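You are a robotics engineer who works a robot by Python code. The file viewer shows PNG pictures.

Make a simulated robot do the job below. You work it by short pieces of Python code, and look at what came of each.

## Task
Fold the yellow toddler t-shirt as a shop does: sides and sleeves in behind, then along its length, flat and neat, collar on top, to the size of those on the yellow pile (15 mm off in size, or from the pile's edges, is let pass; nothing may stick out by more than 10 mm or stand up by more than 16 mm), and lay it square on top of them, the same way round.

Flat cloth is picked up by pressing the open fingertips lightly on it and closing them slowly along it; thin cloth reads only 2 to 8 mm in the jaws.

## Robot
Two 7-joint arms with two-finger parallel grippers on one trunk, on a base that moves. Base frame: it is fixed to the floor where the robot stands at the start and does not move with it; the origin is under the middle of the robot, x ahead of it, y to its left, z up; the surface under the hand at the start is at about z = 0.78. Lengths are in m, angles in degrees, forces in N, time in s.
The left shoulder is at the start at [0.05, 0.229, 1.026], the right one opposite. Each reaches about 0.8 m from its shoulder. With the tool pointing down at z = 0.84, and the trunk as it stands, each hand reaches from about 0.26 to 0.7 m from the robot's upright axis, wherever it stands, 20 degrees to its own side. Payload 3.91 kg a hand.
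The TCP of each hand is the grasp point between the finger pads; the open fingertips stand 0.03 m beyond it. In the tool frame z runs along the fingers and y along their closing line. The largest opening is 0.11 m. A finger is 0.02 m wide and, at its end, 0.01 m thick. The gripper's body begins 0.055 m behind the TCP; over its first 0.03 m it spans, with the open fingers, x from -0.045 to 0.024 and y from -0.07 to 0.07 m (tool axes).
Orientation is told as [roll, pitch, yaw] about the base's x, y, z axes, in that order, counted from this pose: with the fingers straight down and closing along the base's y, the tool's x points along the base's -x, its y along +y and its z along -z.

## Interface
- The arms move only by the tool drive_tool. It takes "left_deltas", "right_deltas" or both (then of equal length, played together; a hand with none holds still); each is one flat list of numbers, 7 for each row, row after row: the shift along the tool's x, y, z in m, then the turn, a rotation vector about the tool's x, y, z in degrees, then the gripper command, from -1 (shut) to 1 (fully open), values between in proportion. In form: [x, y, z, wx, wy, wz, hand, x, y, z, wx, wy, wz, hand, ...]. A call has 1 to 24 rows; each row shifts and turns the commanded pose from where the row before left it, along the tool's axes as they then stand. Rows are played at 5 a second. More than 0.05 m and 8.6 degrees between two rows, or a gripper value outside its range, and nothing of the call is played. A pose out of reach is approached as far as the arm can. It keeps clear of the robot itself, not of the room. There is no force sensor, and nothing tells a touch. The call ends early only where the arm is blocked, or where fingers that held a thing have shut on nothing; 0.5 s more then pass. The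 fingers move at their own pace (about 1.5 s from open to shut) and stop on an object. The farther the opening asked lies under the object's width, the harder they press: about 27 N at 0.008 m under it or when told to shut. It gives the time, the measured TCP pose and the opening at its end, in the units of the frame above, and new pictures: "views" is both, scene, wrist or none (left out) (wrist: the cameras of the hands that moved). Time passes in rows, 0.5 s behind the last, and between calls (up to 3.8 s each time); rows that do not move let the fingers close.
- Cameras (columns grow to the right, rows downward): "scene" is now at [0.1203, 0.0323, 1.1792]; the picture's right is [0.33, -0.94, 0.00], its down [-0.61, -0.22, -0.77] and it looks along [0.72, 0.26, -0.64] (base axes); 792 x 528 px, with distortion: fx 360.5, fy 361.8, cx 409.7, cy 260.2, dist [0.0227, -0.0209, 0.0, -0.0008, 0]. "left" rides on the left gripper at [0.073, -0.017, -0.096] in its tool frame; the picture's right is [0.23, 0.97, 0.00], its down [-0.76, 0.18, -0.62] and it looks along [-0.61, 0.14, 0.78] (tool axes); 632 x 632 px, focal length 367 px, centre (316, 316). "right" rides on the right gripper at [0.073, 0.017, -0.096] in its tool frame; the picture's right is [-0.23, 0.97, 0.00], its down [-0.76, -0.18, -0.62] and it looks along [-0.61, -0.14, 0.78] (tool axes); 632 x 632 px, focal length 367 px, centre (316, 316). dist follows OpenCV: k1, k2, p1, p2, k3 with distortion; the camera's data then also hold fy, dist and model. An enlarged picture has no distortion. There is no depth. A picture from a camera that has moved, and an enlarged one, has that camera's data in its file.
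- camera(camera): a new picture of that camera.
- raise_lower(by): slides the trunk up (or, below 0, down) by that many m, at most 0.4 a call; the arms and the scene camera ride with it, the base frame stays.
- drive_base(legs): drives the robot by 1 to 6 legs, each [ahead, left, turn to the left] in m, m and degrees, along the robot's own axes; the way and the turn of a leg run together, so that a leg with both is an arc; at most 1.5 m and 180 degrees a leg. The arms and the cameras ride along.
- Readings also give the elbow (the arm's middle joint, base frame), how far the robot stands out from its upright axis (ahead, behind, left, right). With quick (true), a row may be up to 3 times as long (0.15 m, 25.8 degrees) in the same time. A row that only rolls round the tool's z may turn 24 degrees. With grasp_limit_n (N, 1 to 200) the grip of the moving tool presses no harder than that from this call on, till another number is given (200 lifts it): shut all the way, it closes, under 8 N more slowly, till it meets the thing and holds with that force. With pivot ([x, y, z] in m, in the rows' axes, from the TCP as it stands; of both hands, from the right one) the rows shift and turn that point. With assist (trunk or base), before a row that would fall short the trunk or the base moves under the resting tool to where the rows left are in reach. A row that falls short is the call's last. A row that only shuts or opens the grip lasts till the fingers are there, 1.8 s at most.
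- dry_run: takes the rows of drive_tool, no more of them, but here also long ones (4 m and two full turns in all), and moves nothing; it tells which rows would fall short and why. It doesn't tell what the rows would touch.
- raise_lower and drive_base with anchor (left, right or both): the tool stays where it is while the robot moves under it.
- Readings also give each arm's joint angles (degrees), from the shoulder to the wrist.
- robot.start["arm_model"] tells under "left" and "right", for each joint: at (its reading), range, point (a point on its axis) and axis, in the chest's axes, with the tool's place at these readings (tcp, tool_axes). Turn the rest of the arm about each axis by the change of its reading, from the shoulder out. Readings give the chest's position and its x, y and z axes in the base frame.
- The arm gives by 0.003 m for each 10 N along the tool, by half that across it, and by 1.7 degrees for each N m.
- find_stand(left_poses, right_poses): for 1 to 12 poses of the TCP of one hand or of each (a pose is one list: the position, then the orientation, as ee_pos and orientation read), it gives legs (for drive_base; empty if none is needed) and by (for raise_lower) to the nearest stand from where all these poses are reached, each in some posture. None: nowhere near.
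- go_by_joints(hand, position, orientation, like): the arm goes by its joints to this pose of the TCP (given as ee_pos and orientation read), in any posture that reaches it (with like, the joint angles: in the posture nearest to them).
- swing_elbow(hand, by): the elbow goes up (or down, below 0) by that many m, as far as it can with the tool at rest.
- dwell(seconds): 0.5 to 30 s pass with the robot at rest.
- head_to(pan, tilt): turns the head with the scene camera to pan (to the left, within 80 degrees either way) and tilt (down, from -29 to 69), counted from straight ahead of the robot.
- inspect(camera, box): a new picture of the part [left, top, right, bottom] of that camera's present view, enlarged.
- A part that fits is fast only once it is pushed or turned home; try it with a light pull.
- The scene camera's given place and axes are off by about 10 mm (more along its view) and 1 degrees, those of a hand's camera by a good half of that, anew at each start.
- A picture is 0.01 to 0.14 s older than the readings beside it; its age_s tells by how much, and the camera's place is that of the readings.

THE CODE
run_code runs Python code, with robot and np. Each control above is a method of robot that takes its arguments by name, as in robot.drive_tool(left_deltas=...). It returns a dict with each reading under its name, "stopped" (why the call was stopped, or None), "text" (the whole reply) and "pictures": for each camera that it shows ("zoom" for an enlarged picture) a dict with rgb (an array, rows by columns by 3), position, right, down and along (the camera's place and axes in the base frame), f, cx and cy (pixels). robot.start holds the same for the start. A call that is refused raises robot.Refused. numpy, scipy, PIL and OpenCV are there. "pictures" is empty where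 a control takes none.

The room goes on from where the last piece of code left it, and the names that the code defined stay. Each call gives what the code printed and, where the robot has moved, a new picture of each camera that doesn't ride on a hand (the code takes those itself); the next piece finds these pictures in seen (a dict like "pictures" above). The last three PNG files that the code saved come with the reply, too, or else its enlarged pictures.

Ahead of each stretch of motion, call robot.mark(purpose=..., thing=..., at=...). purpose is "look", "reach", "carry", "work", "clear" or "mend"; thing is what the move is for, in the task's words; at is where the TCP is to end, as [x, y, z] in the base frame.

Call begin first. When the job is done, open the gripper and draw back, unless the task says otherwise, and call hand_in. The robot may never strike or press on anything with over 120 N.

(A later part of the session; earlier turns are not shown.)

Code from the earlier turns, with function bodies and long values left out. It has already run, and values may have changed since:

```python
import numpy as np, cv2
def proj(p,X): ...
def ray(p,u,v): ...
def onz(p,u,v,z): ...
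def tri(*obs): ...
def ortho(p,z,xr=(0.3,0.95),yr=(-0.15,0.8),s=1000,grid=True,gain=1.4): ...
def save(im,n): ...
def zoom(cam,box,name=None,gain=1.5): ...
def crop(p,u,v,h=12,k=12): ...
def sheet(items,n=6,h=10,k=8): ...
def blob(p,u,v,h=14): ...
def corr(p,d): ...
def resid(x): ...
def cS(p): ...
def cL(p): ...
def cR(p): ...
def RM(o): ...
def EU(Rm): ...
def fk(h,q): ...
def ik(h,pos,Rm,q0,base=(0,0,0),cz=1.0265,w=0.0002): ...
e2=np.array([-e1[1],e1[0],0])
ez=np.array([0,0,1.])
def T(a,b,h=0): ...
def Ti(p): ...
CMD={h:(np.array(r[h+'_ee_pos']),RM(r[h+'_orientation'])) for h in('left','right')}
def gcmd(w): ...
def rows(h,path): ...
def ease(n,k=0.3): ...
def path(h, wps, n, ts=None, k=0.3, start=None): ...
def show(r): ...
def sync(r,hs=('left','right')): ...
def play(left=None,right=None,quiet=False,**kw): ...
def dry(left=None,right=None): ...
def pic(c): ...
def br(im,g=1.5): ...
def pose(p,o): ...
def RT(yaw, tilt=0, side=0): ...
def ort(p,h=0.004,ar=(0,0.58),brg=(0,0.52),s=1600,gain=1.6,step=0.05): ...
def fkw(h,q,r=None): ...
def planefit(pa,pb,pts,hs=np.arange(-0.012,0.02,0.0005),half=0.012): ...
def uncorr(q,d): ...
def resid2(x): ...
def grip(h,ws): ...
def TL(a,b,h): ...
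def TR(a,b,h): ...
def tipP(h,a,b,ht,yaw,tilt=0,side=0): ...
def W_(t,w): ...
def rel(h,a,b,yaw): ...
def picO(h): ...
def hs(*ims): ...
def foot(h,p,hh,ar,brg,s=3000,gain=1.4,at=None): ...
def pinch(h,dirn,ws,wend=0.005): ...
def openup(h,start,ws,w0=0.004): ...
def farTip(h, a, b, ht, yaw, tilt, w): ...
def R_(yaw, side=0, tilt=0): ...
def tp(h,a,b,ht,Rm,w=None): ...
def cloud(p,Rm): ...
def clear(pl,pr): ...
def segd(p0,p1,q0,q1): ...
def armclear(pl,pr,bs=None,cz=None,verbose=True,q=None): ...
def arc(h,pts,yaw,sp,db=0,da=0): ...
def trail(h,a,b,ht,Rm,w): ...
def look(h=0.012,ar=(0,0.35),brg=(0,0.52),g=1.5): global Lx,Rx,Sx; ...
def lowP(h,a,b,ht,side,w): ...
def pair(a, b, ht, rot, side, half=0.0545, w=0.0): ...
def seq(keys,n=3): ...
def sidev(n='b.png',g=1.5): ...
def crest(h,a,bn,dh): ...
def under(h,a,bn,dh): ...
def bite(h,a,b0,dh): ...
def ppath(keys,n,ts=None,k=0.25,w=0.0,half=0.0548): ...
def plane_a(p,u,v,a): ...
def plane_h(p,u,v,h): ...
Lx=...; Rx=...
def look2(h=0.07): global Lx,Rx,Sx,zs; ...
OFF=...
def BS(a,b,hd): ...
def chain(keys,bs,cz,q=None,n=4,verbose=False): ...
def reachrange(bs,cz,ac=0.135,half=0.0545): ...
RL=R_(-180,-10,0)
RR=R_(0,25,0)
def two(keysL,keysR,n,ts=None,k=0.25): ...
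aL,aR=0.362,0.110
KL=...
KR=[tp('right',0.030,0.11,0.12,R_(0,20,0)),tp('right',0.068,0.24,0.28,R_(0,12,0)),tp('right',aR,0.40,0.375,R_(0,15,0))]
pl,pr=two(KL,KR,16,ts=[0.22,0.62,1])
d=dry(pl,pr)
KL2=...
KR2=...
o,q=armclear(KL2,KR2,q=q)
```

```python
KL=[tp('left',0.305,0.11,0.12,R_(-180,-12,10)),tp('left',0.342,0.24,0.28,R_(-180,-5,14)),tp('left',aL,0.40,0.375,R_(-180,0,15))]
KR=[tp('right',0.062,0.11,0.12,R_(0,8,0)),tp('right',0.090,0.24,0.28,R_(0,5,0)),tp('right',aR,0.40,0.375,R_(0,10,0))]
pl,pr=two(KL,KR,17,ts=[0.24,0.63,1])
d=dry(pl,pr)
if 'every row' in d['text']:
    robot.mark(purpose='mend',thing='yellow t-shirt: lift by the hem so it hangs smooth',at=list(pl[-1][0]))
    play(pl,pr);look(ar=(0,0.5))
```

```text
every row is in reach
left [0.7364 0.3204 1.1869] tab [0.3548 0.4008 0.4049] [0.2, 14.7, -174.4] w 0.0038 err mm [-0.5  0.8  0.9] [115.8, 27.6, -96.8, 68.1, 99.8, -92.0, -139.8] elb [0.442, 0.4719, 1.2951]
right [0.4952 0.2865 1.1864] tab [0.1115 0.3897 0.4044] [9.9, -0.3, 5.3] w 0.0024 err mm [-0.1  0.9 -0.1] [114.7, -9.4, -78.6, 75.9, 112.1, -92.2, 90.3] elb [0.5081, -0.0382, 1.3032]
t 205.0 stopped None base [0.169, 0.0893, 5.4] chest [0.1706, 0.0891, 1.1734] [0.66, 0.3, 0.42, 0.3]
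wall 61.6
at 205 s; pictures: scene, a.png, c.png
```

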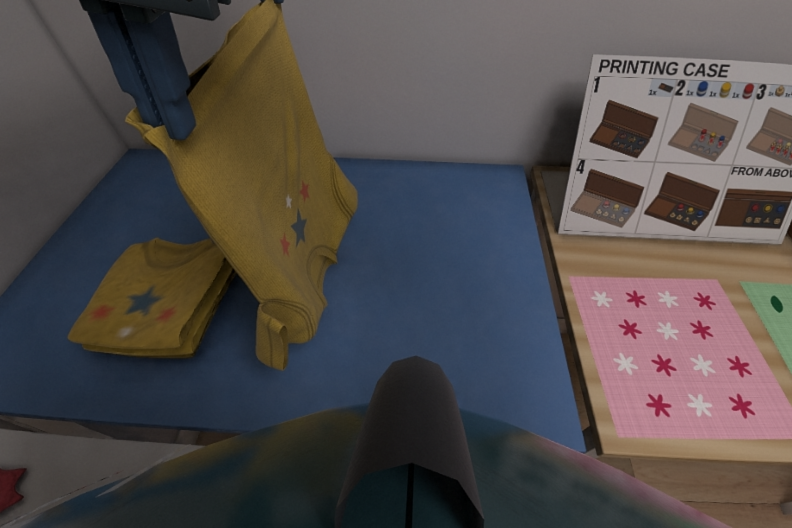

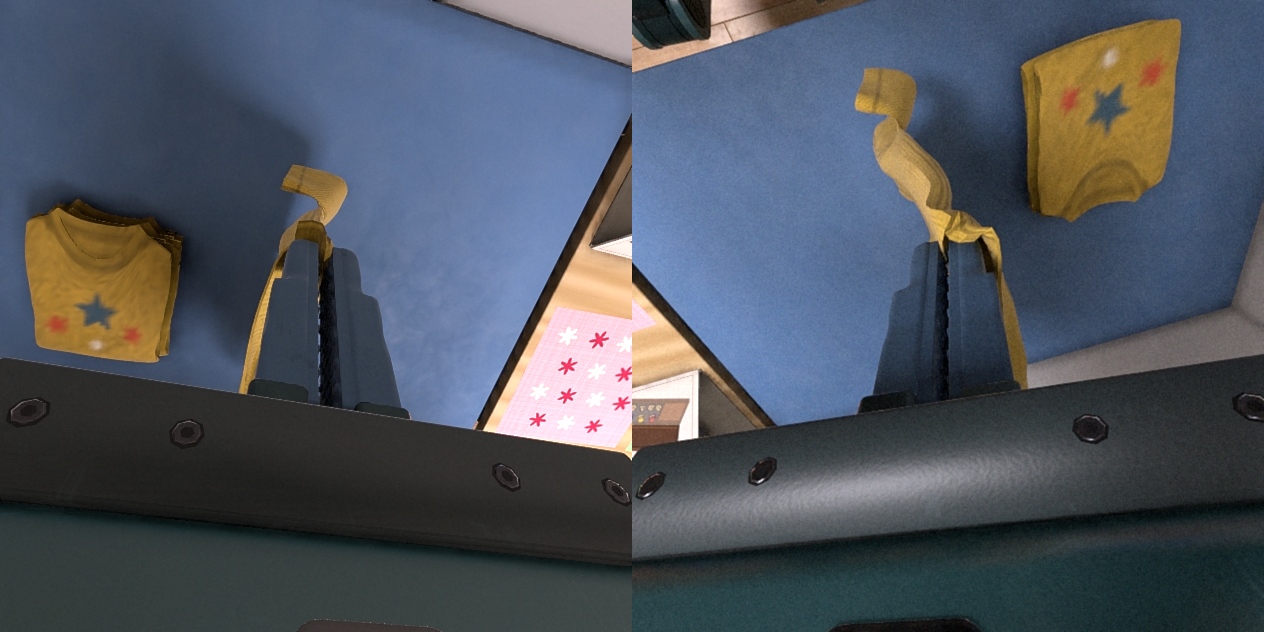

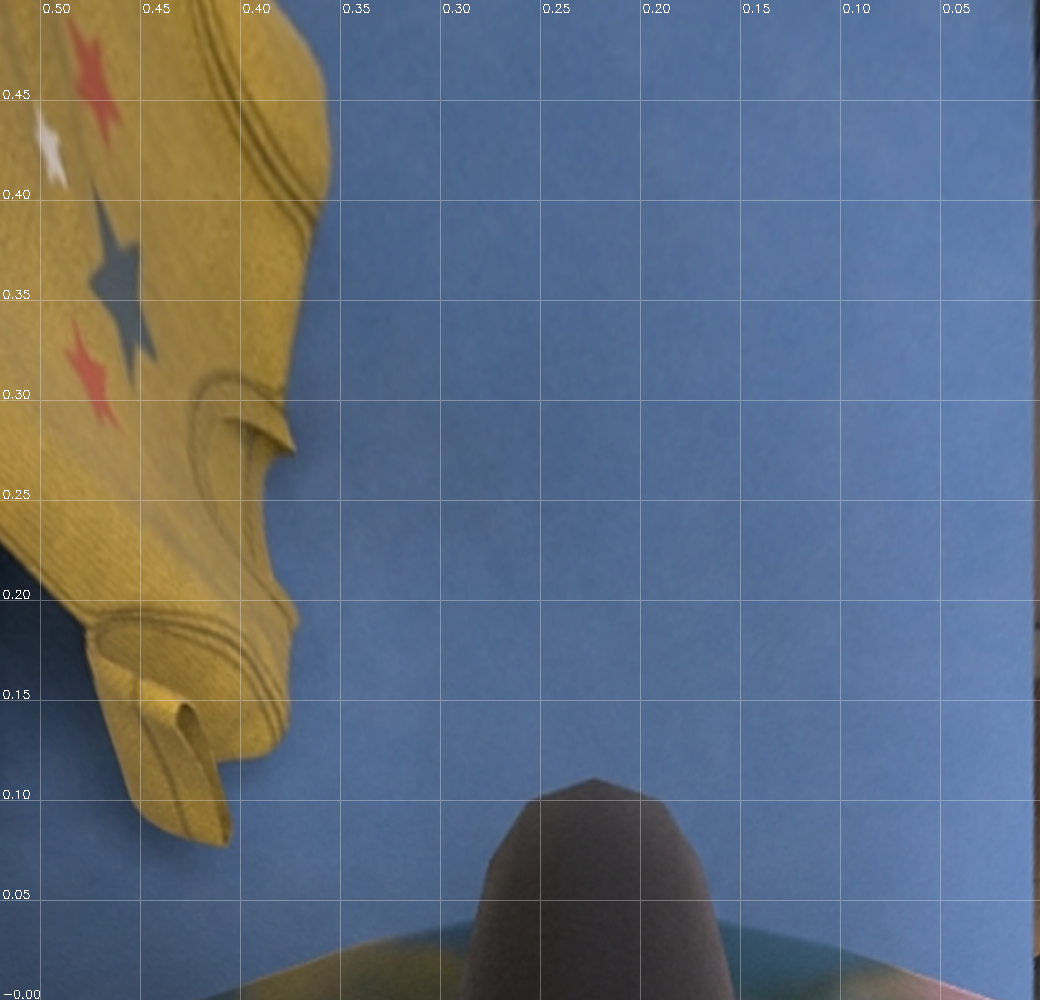

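```python
KL=[tp('left',aL,0.475,0.392,R_(-180,10,15))]
KR=[tp('right',aR,0.475,0.392,R_(0,24,0))]
pl,pr=two(KL,KR,4,k=0.4)
KL2=[tp('left',aL,0.44,0.372,R_(-180,8,15)),tp('left',aL,0.405,0.345,R_(-180,6,15)),tp('left',aL,0.27,0.21,R_(-180,0,19))]
KR2=[tp('right',aR,0.44,0.372,R_(0,24,0)),tp('right',aR,0.405,0.345,R_(0,24,0)),tp('right',aR,0.27,0.21,R_(0,24,0))]
pl+=path('left',KL2,11,k=0.2,start=pl[-1]);pr+=path('right',KR2,11,k=0.2,start=pr[-1])
d=dry(pl,pr)
if 'every row' in d['text']:
    robot.mark(purpose='mend',thing='yellow t-shirt: lay it face down again',at=list(pl[-1][0]))
    play(pl,pr);look(ar=(-0.03,0.5),brg=(0,0.56))
```

```text
every row is in reach
left [0.7468 0.1902 1.0203] tab [0.3529 0.2702 0.2383] [0.2, 18.9, -174.4] w 0.0038 err mm [-0.4  0.3 -0.1] [102.6, 14.8, -104.5, 75.6, 88.0, -72.7, -118.1] elb [0.4899, 0.4111, 1.2351]
right [0.5085 0.1498 1.0198] tab [0.1118 0.2524 0.2378] [24.1, -0.2, 5.5] w 0.0024 err mm [0.3 0.6 0.4] [93.9, 26.6, -90.0, 119.3, 92.5, -65.8, 93.0] elb [0.5379, -0.227, 1.193]
t 212.7 stopped None base [0.169, 0.0893, 5.4] chest [0.1705, 0.0892, 1.1731] [0.64, 0.3, 0.36, 0.4]
wall 60.5
at 213 s; pictures: scene, a.png, c.png
```

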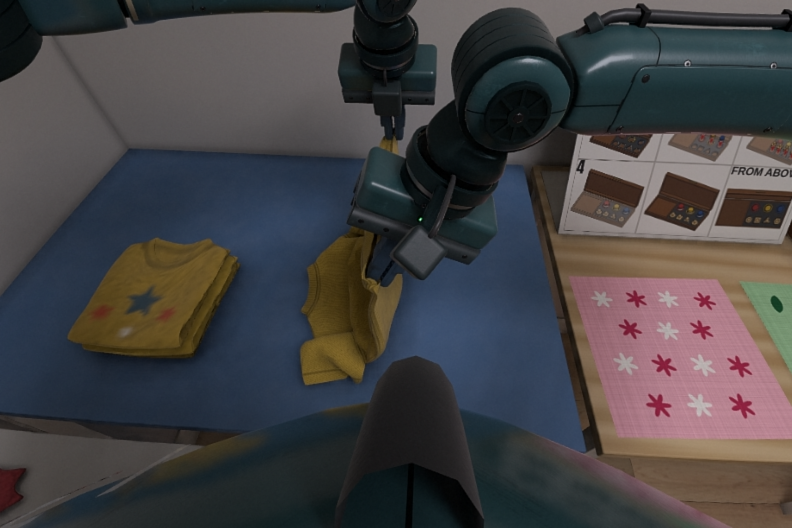

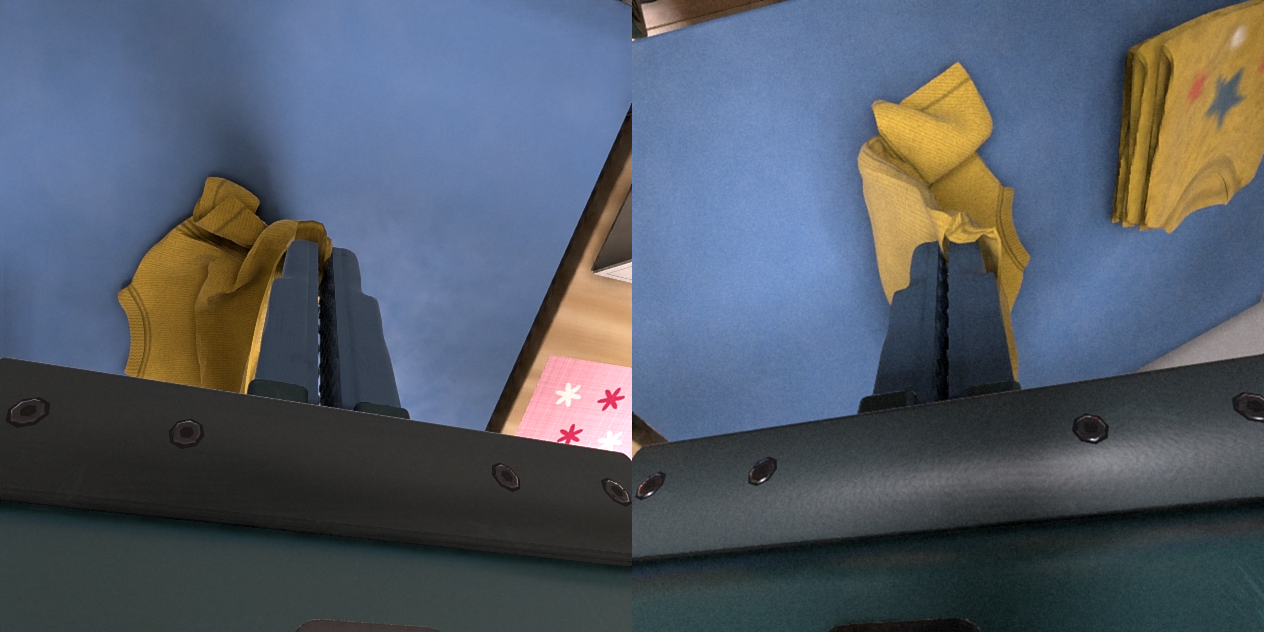

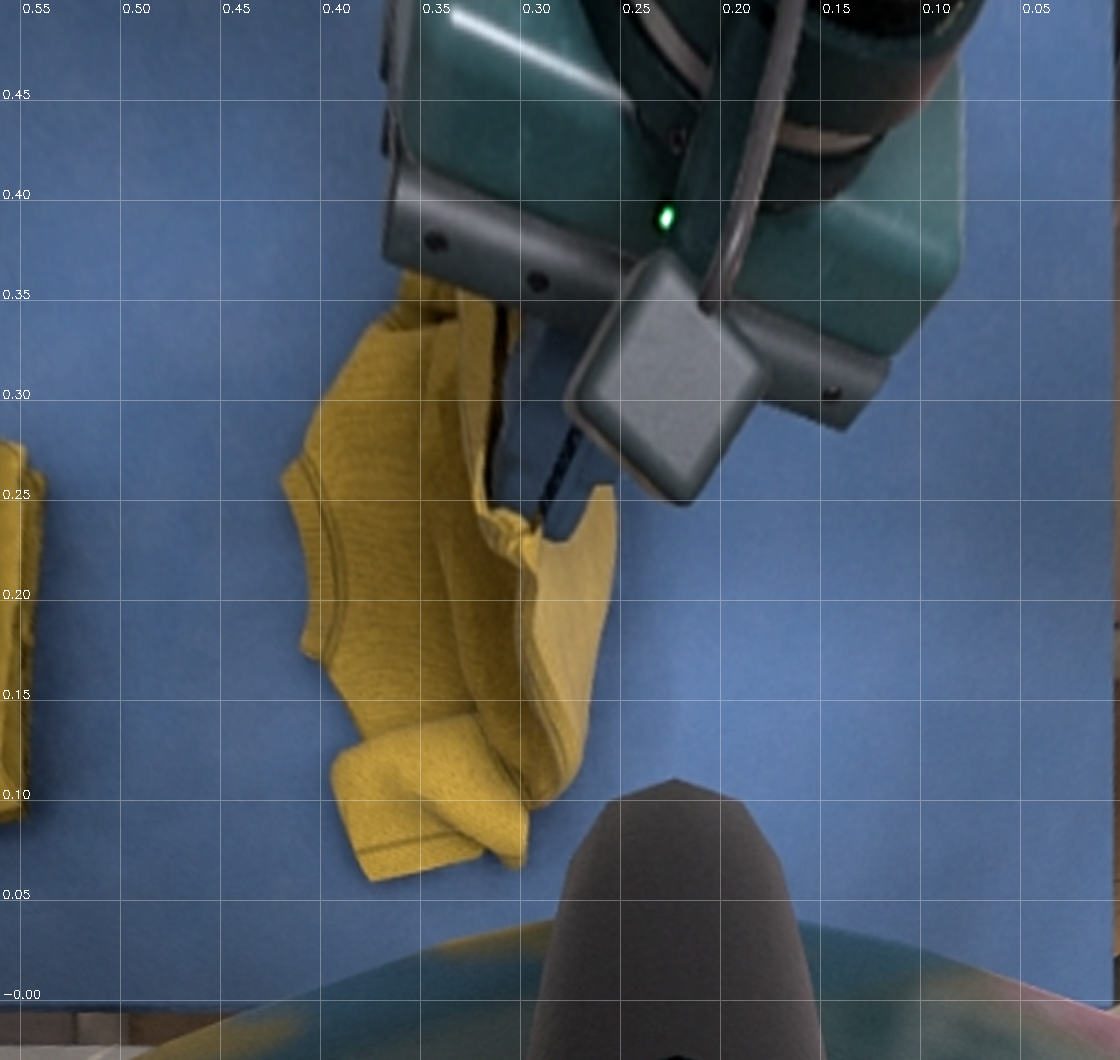

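```python
KL2=[tp('left',aL,0.17,0.15,R_(-180,-6,24)),tp('left',aL,0.09,0.065,R_(-180,-14,31)),tp('left',aL,0.052,0.014,R_(-180,-17,34))]
KR2=[tp('right',aR,0.17,0.15,R_(0,25,0)),tp('right',aR,0.09,0.065,R_(0,28,0)),tp('right',aR,0.052,0.012,R_(0,30,0))]
pl,pr=two(KL2,KR2,12,k=0.25)
d=dry(pl,pr)
if 'every row' in d['text']:
    robot.mark(purpose='mend',thing='yellow t-shirt: lay it face down again',at=list(pl[-1][0]))
    play(pl,pr);look(h=0.006,ar=(-0.03,0.5),brg=(-0.02,0.5))
```

```text
every row is in reach
left [ 0.7602 -0.0203  0.8199] tab [0.3464 0.0594 0.0379] [20.1, 32.4, -163.5] w 0.0038 err mm [0.2 0.2 0.1] [74.4, -17.6, -113.1, 43.0, 57.3, -42.0, -90.2] elb [0.485, 0.2379, 1.0881]
right [ 0.5293 -0.0703  0.8195] tab [0.1118 0.0313 0.0375] [29.8, 0.0, 5.6] w 0.0024 err mm [ 0.4  0.3 -0.5] [68.0, 66.2, -102.8, 117.1, 88.8, -42.5, 43.0] elb [0.3989, -0.3959, 1.1161]
t 216.3 stopped None base [0.169, 0.0893, 5.4] chest [0.1705, 0.0892, 1.1734] [0.6, 0.3, 0.3, 0.57]
wall 44.9
at 216 s; pictures: scene, a.png, c.png
```

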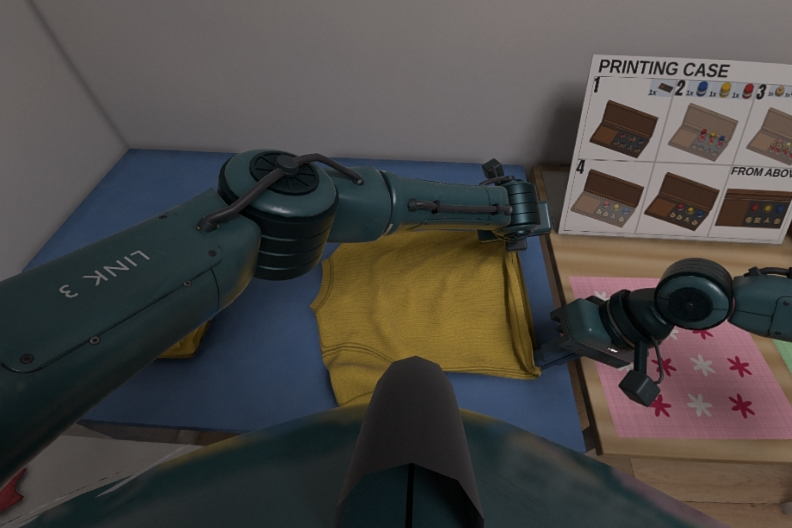

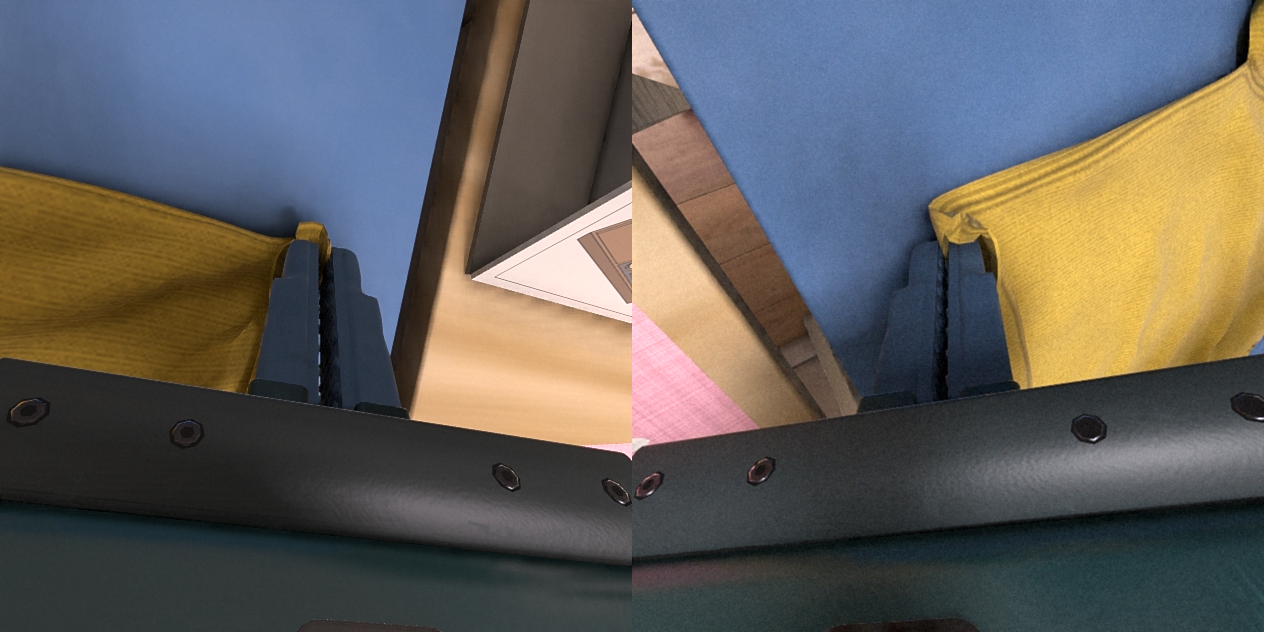

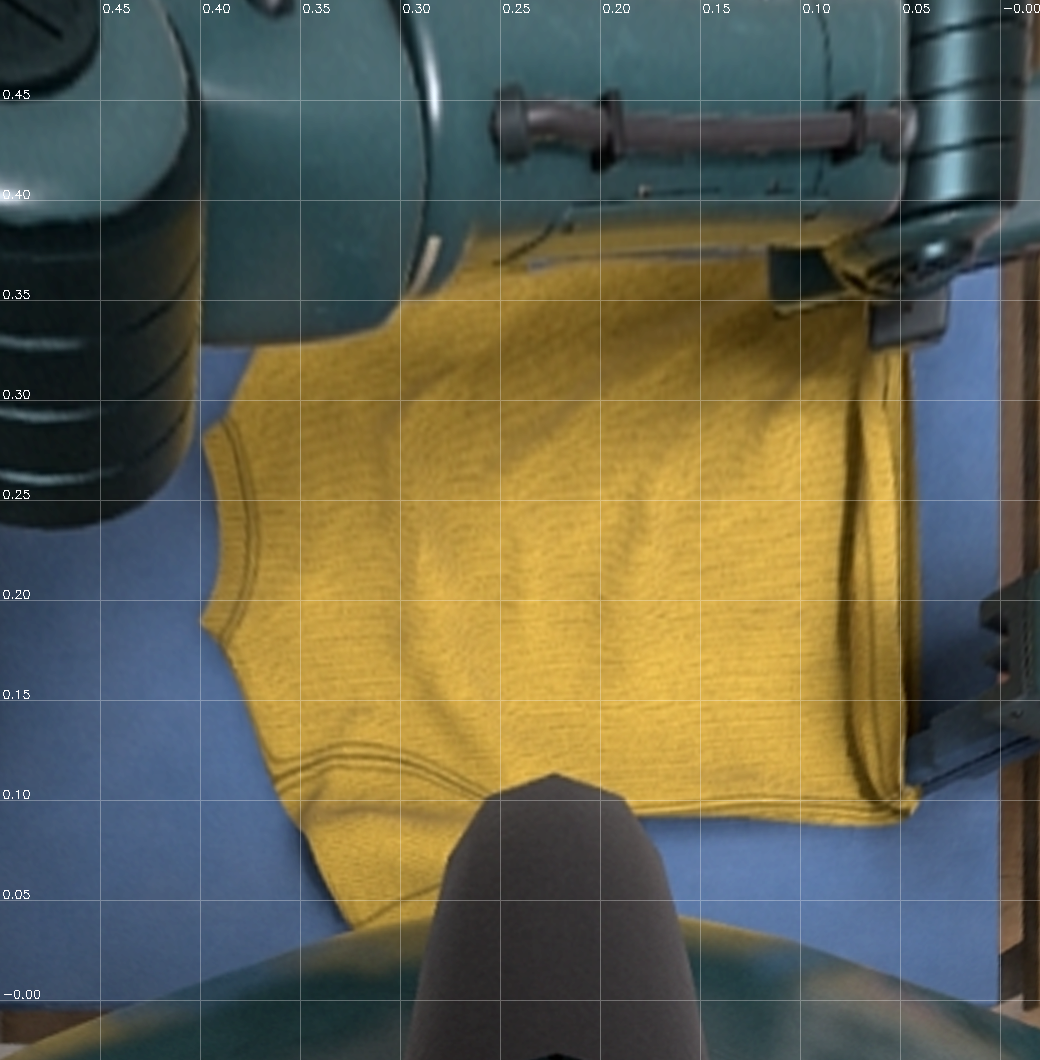

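```python
p,Rm=CMD['left']
pl=[(p,Rm,0.012),(p+0.002*ez,Rm,0.024),(p+0.006*ez,Rm,0.034)]
pl+=path('left',[tp('left',0.35,0.065,0.055,R_(-176,-15,30),0.045),tp('left',0.29,0.22,0.075,R_(-130,-5,12),0.08),tp('left',0.236,0.345,0.025,R_(-90,0,0),0.10)],14,ts=[0.15,0.6,1],k=0.22,start=pl[-1])
d=dry(pl)
if 'every row' in d['text']:
    robot.mark(purpose='mend',thing='yellow t-shirt: let go of the far hem corner, go to smooth the back',at=list(pl[-1][0]))
    play(pl);look(h=0.004,ar=(-0.03,0.5),brg=(-0.02,0.5))
```

```text
every row is in reach
Traceback (most recent call last):
  File "code94", line 7, in <module>
    play(pl);look(h=0.004,ar=(-0.03,0.5),brg=(-0.02,0.5))
    ~~~~^^^^
  File "code10", line 44, in play
    t0=time.time();r=robot.drive_tool(**a,**kw)
                     ~~~~~~~~~~~~~~~~^^^^^^^^^^
Refused: row 8 steps farther than a row can; nothing moved
at 216 s; pictures: scene
```

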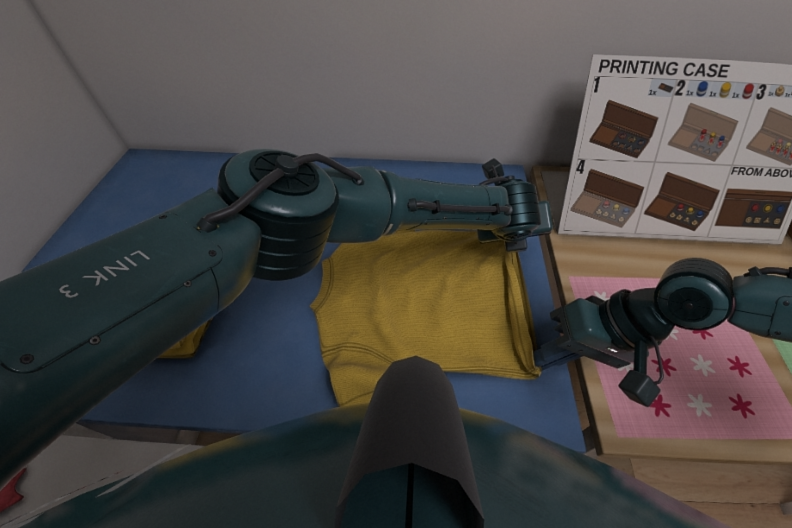

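```python
def lim(h,pa):
    if pa is None: return (0,0)
    r=np.array(rows(h,pa)).reshape(-1,7);return (np.linalg.norm(r[:,:3],axis=1).max().round(4),np.linalg.norm(r[:,3:6],axis=1).max().round(2))
def go(pl,pr,purpose,thing,**kw):
    L,R=lim('left',pl),lim('right',pr)
    if max(L[0],R[0])>0.05 or max(L[1],R[1])>8.6: print('LIMIT',L,R);return None
    d=dry(pl,pr)
    if 'every row' not in d['text']: return None
    robot.mark(purpose=purpose,thing=thing,at=[float(v) for v in (pl or pr)[-1][0]])
    return play(pl,pr,**kw)
p,Rm=CMD['left']
pl=[(p,Rm,0.012),(p+0.002*ez,Rm,0.024),(p+0.006*ez,Rm,0.034)]
pl+=path('left',[tp('left',0.35,0.065,0.055,R_(-170,-15,30),0.045),tp('left',0.29,0.22,0.075,R_(-128,-6,14),0.08),tp('left',0.236,0.345,0.025,R_(-90,0,0),0.10)],16,ts=[0.15,0.6,1],k=0.2,start=pl[-1])
if go(pl,None,'mend','yellow t-shirt: let go of the far hem corner, go to smooth the back'): look(h=0.004,ar=(-0.03,0.5),brg=(-0.02,0.5))
```

```text
every row is in reach
left [0.6242 0.2536 0.8367] tab [0.2368 0.3448 0.0547] [-0.1, -0.2, -84.6] w 0.1004 err mm [-0.2 -0.1 -0.3] [81.2, 29.8, -104.6, 91.3, 81.6, -71.2, -26.2] elb [0.459, 0.485, 1.126]
right [ 0.5296 -0.0699  0.8198] tab [0.1122 0.0317 0.0378] [29.7, 0.0, 5.6] w 0.0024 err mm [ 0.7  0.7 -0.2] [68.1, 66.1, -102.8, 117.1, 88.9, -42.6, 43.0] elb [0.3989, -0.3959, 1.1161]
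t 221.1 stopped None base [0.169, 0.0893, 5.4] chest [0.1705, 0.0892, 1.173] [0.53, 0.3, 0.43, 0.57]
wall 62.0
at 221 s; pictures: scene, a.png, c.png
```

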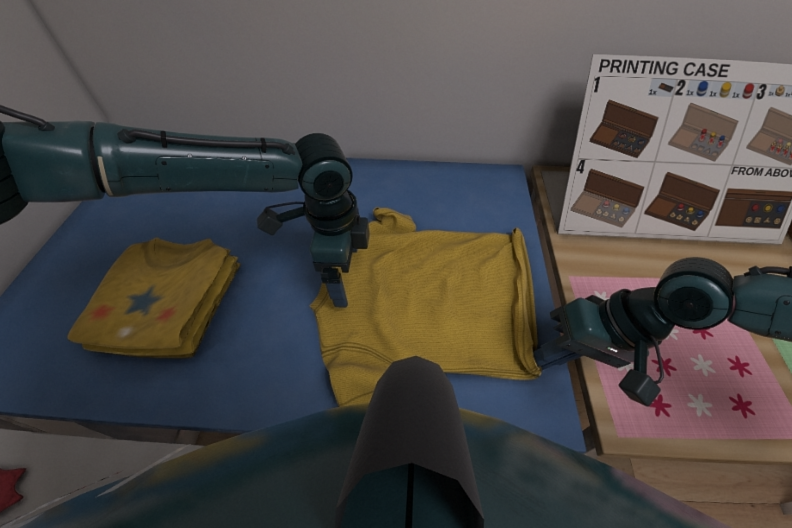

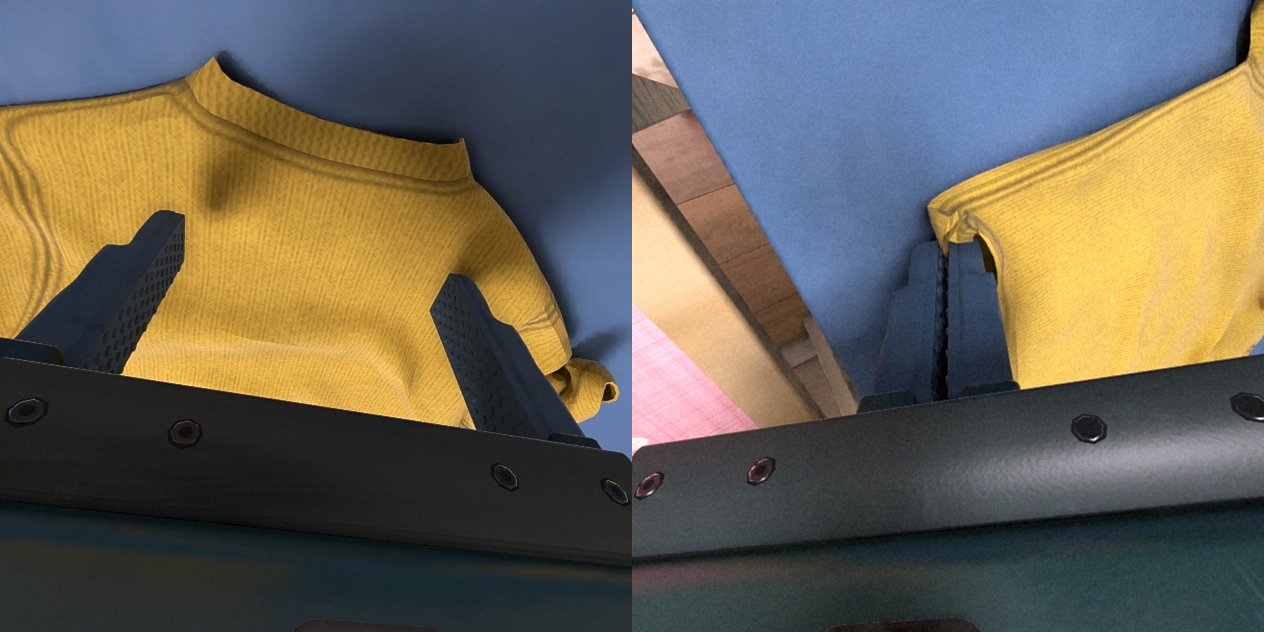

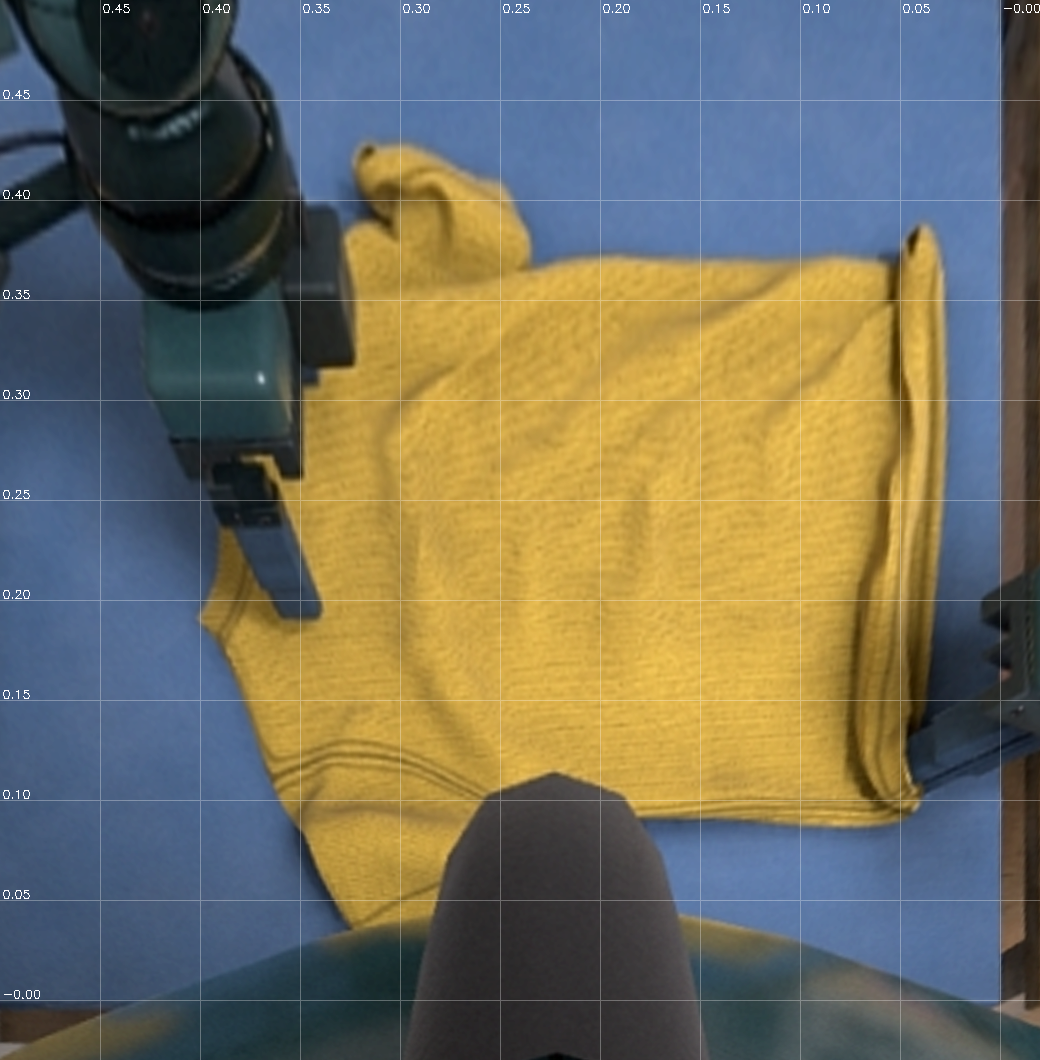

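```python
z1=zoom('scene',[440,215,590,390],'a.png',1.7)
z2=zoom('scene',[345,195,435,255],'b.png',1.7)
z3=zoom('left',[500,300,632,432],'c.png',1.6)
```

```text
at 221 s; pictures: a.png, b.png, c.png
```

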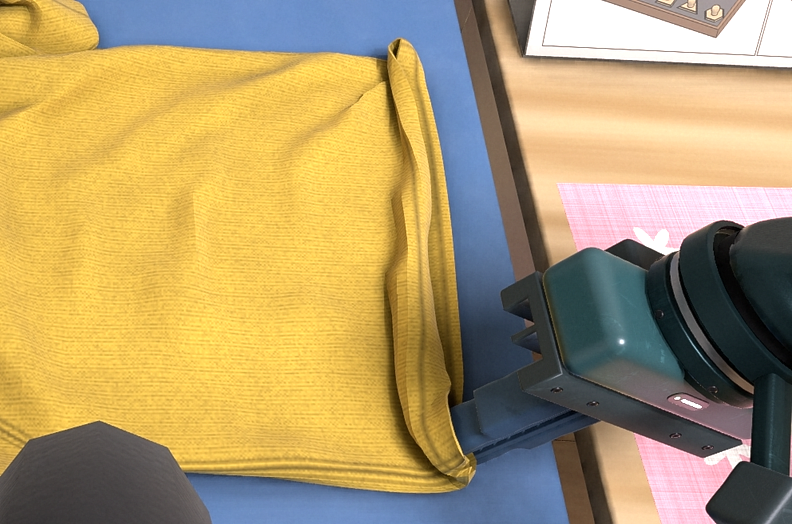

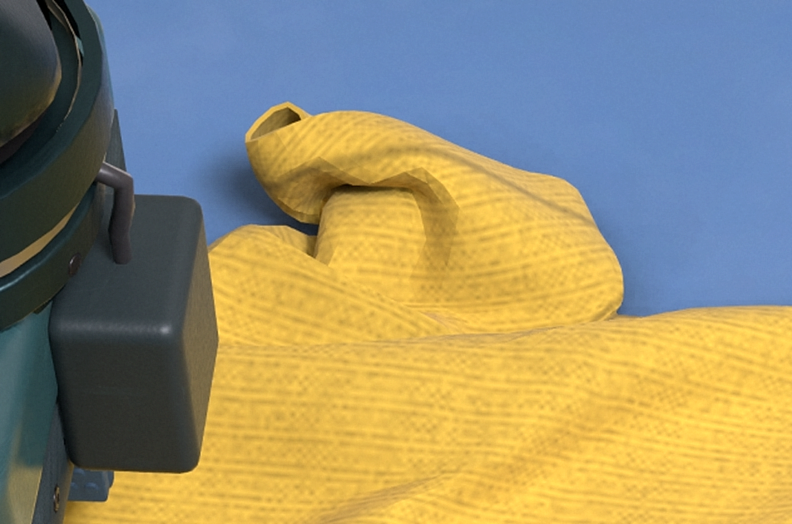

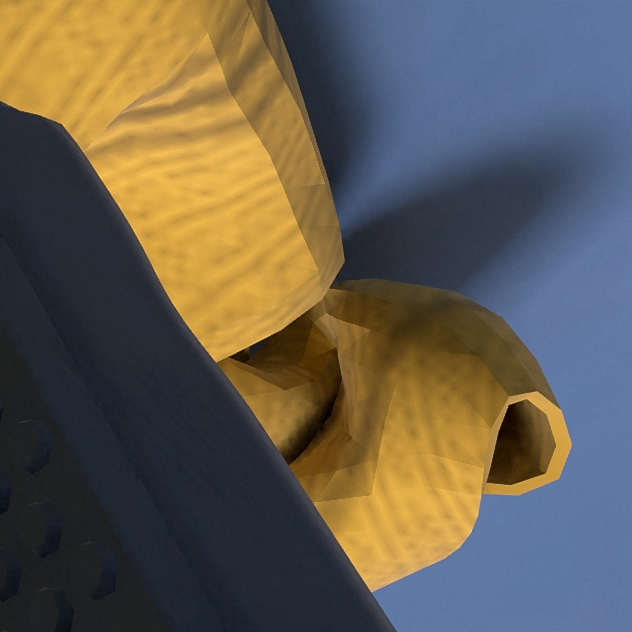

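```python
def lead(h,a,b,ht,Rm,w):
    # pose with the +b finger's pad tip at (a,b,ht)
    tr=Rm[:,1]*np.sign(Rm[:,1]@e2)
    return (T(a,b,ht)-OFF[h]-Rm[:,2]*0.03-tr*w/2,Rm,w)
RL=R_(-90,0,0)
pl=path('left',[tp('left',0.236,0.345,0.0012,RL,0.10)],5,k=0.45)
pl+=[pl[-1]]
pl+=path('left',[tp('left',0.236,0.395,0.0012,RL,0.10)],8,k=0.3,start=pl[-1])
pr=[lead('right',0.110,b,ht,R_(0,s,0),w) for b,ht,s,w in[(0.054,0.014,28,0.008),(0.055,0.014,21,0.018),(0.057,0.013,13,0.028),(0.06,0.010,5,0.038),(0.063,0.006,-3,0.045),(0.064,0.003,-9,0.05)]]
pr+=path('right',[lead('right',0.110,0.055,0.0018,R_(0,-12,0),0.05),lead('right',0.110,0.040,0.0018,R_(0,-12,0),0.05)],8,k=0.3,start=pr[-1])
if go(pl,pr,'mend','yellow t-shirt: smooth it flat'): look(h=0.004,ar=(-0.03,0.5),brg=(-0.02,0.5))
```

```text
every row is in reach
left [0.6195 0.3036 0.8141] tab [0.2368 0.3951 0.0321] [-0.1, -0.4, -84.5] w 0.0976 err mm [-0.2  0.1  0.9] [79.9, 36.2, -107.0, 91.5, 81.0, -67.3, -31.7] elb [0.4382, 0.5131, 1.122]
right [ 0.5305 -0.0851  0.8186] tab [0.1116 0.0165 0.0366] [-11.7, -0.2, 5.6] w 0.0504 err mm [0.1 0.7 0.3] [77.6, 46.1, -110.5, 119.6, 64.4, -81.0, 79.8] elb [0.4831, -0.322, 1.1172]
t 224.5 stopped None base [0.169, 0.0893, 5.4] chest [0.1703, 0.0891, 1.173] [0.53, 0.3, 0.47, 0.5]
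wall 40.2
at 225 s; pictures: scene, a.png, c.png
```

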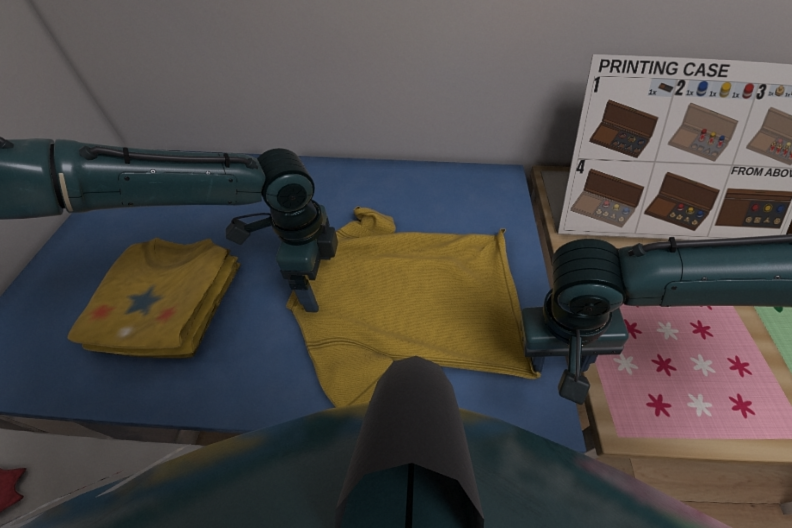

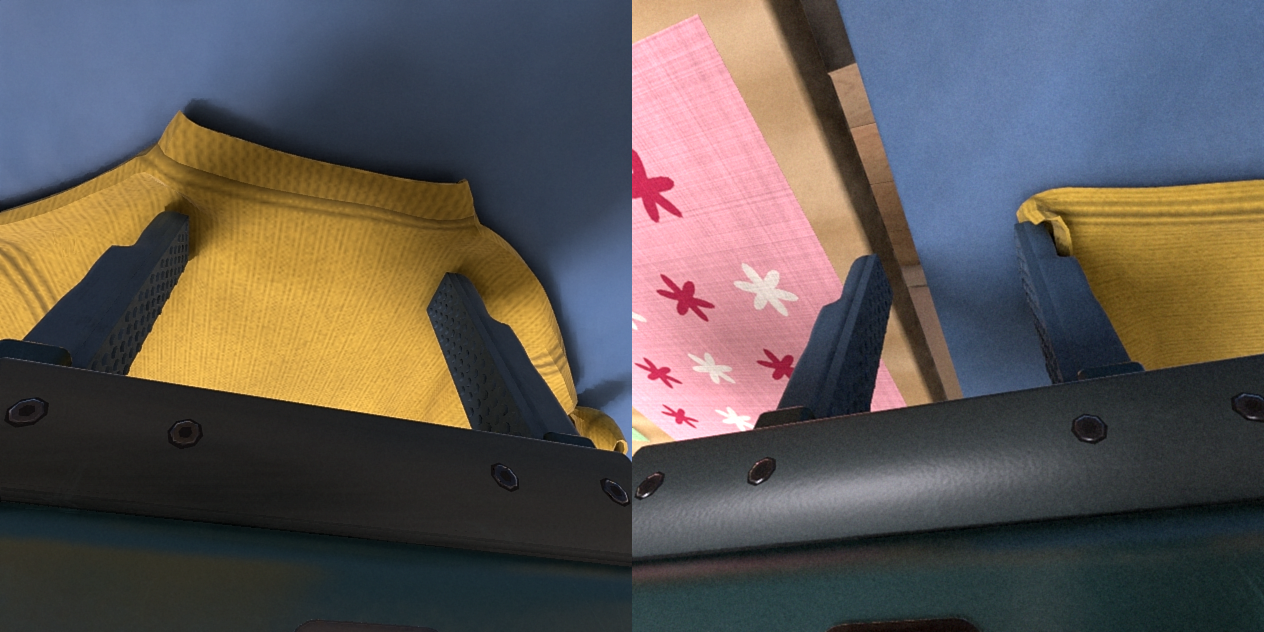

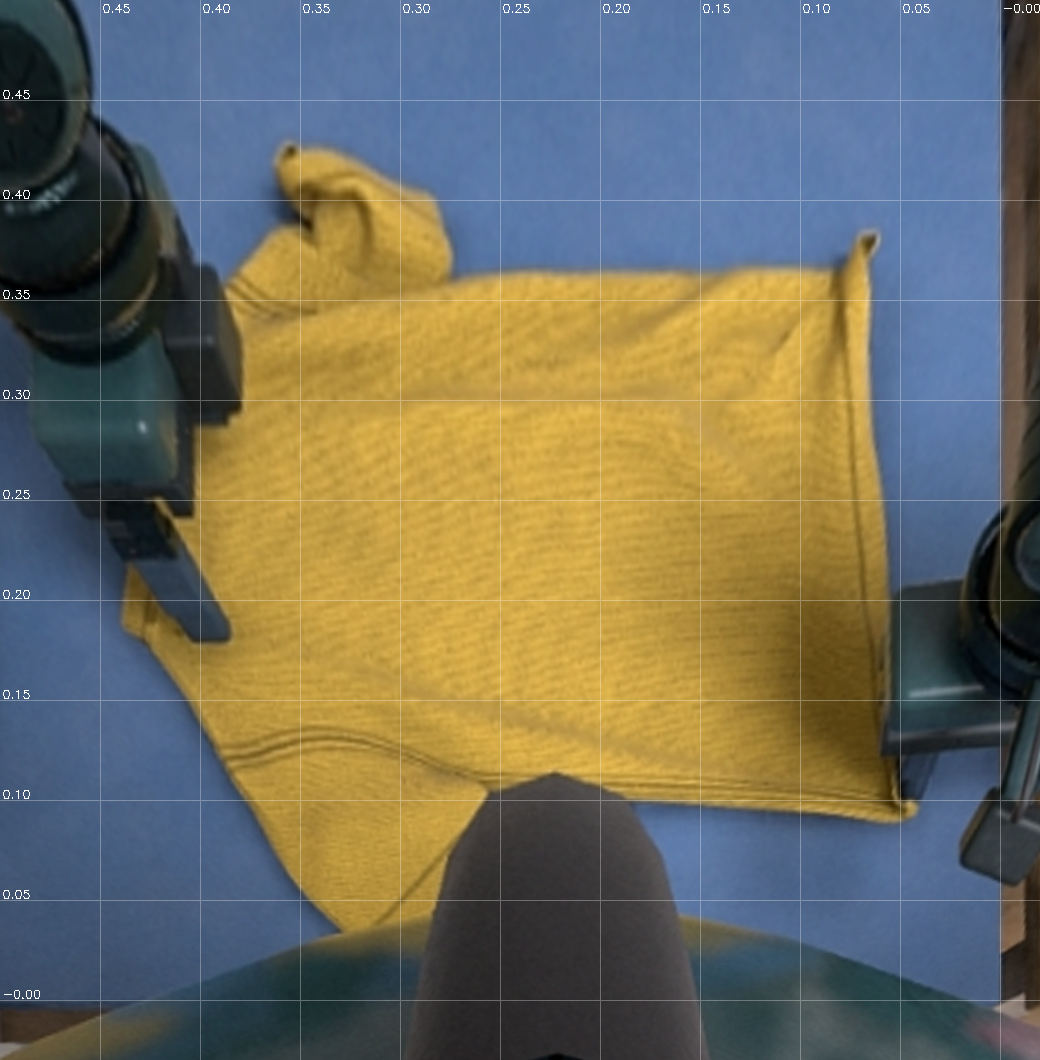

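```python
pl=path('left',[tp('left',0.236,0.395,0.02,R_(-90,0,0),0.09),tp('left',0.15,0.36,0.055,R_(-90,0,0),0.06),tp('left',0.045,0.325,0.035,R_(-90,0,0),0.04)],16,ts=[0.2,0.55,1],k=0.2)
p,Rm=CMD['right']
pr=path('right',[(p+0.012*ez-0.003*e2,Rm,0.05),tp('right',0.108,0.04,0.045,R_(42,-6,0),0.045),tp('right',0.105,0.085,0.035,R_(90,0,0),0.04)],16,ts=[0.08,0.52,1],k=0.15)
if go(pl,pr,'reach','yellow t-shirt: near cuff and near hem corner'): look(h=0.004,ar=(-0.03,0.5),brg=(-0.02,0.5))
```

```text
every row is in reach
left [0.4364 0.2155 0.8471] tab [0.0463 0.3246 0.0651] [0.2, -0.2, -84.4] w 0.042 err mm [ 0.3 -0.3  0.1] [79.0, 34.4, -110.3, 130.1, 65.2, -76.2, 10.6] elb [0.442, 0.5059, 1.116]
right [ 0.52   -0.0224  0.8472] tab [0.1071 0.0799 0.0652] [-0.1, 0.2, 95.5] w 0.0413 err mm [0.6 0.9 0.2] [85.4, 41.5, -113.4, 122.5, 71.8, -70.1, -5.1] elb [0.502, -0.302, 1.146]
t 228.0 stopped None base [0.169, 0.0893, 5.4] chest [0.1705, 0.0892, 1.1736] [0.39, 0.3, 0.46, 0.49]
wall 11.5
at 228 s; pictures: scene, a.png, c.png
```

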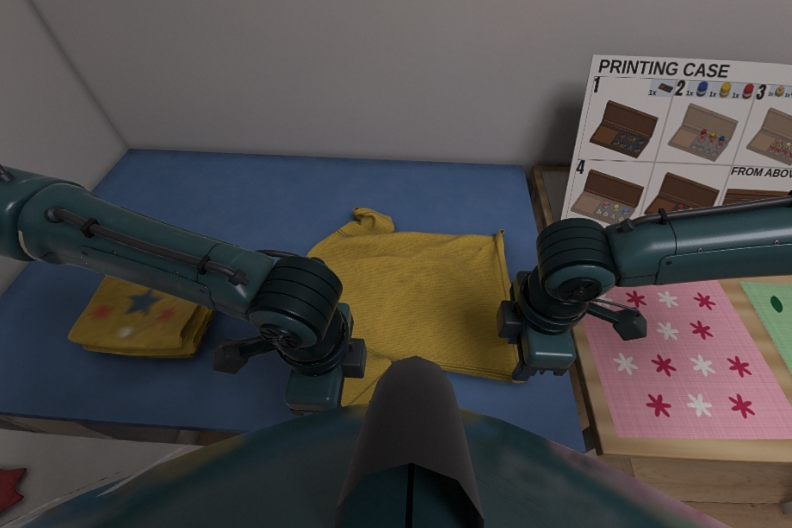

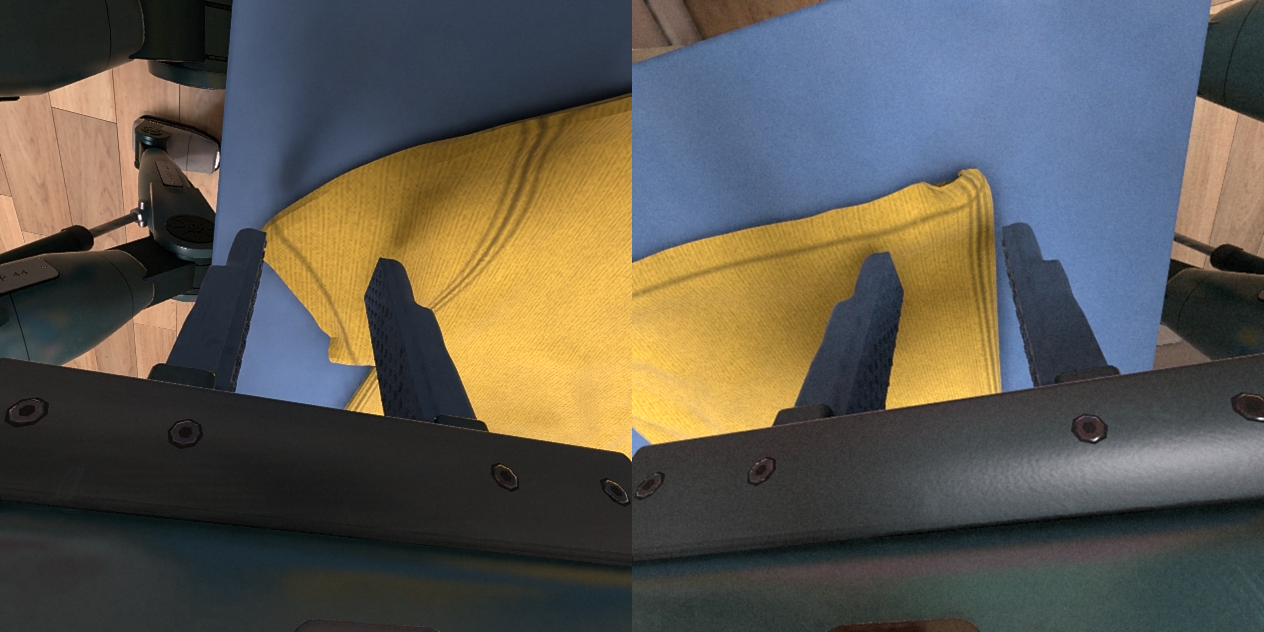

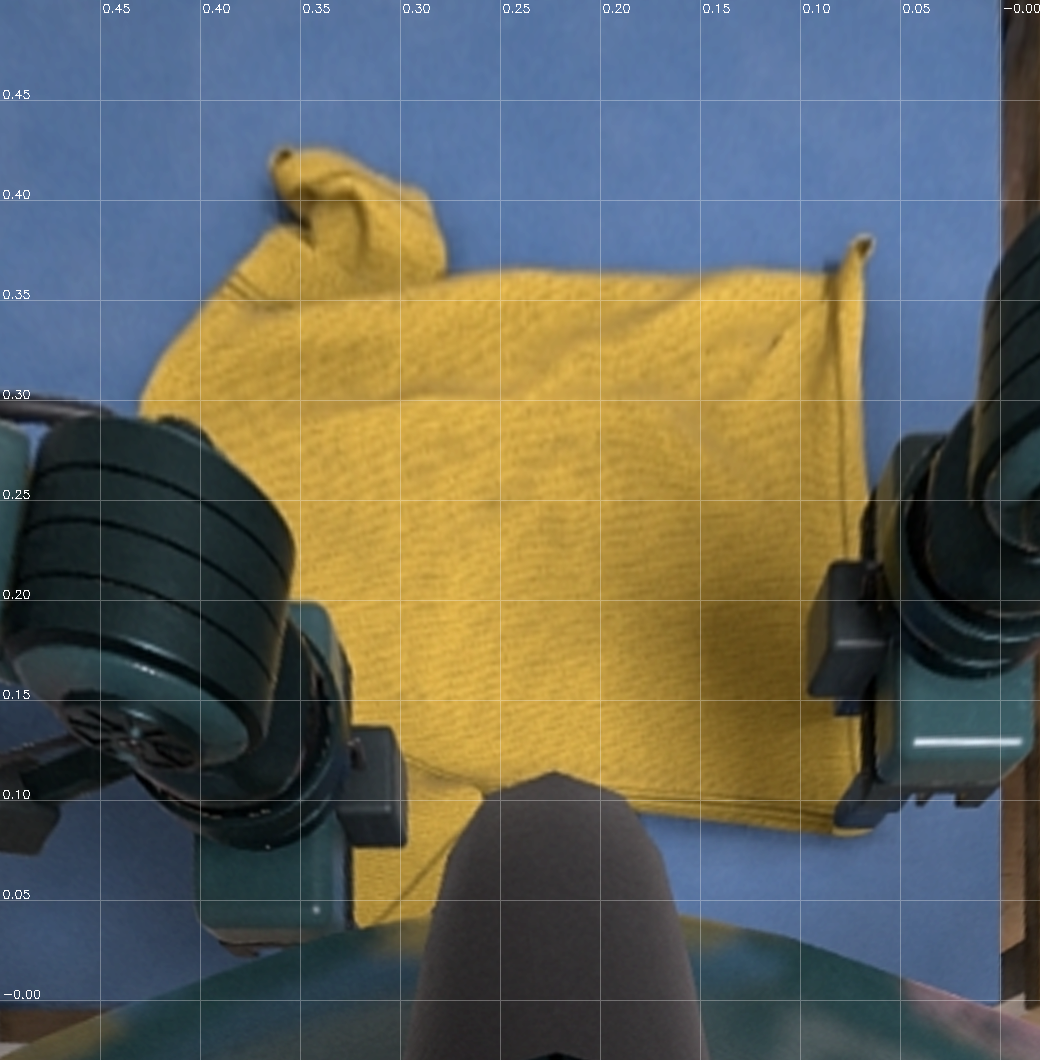

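```python
save(hs(foot('left',Lx,0.003,(-0.02,0.26),(0.18,0.47),s=2500),foot('right',Rx,0.003,(0.0,0.28),(0.02,0.26),s=2500)),'a.png')
```

```text
at 228 s; pictures: a.png
```

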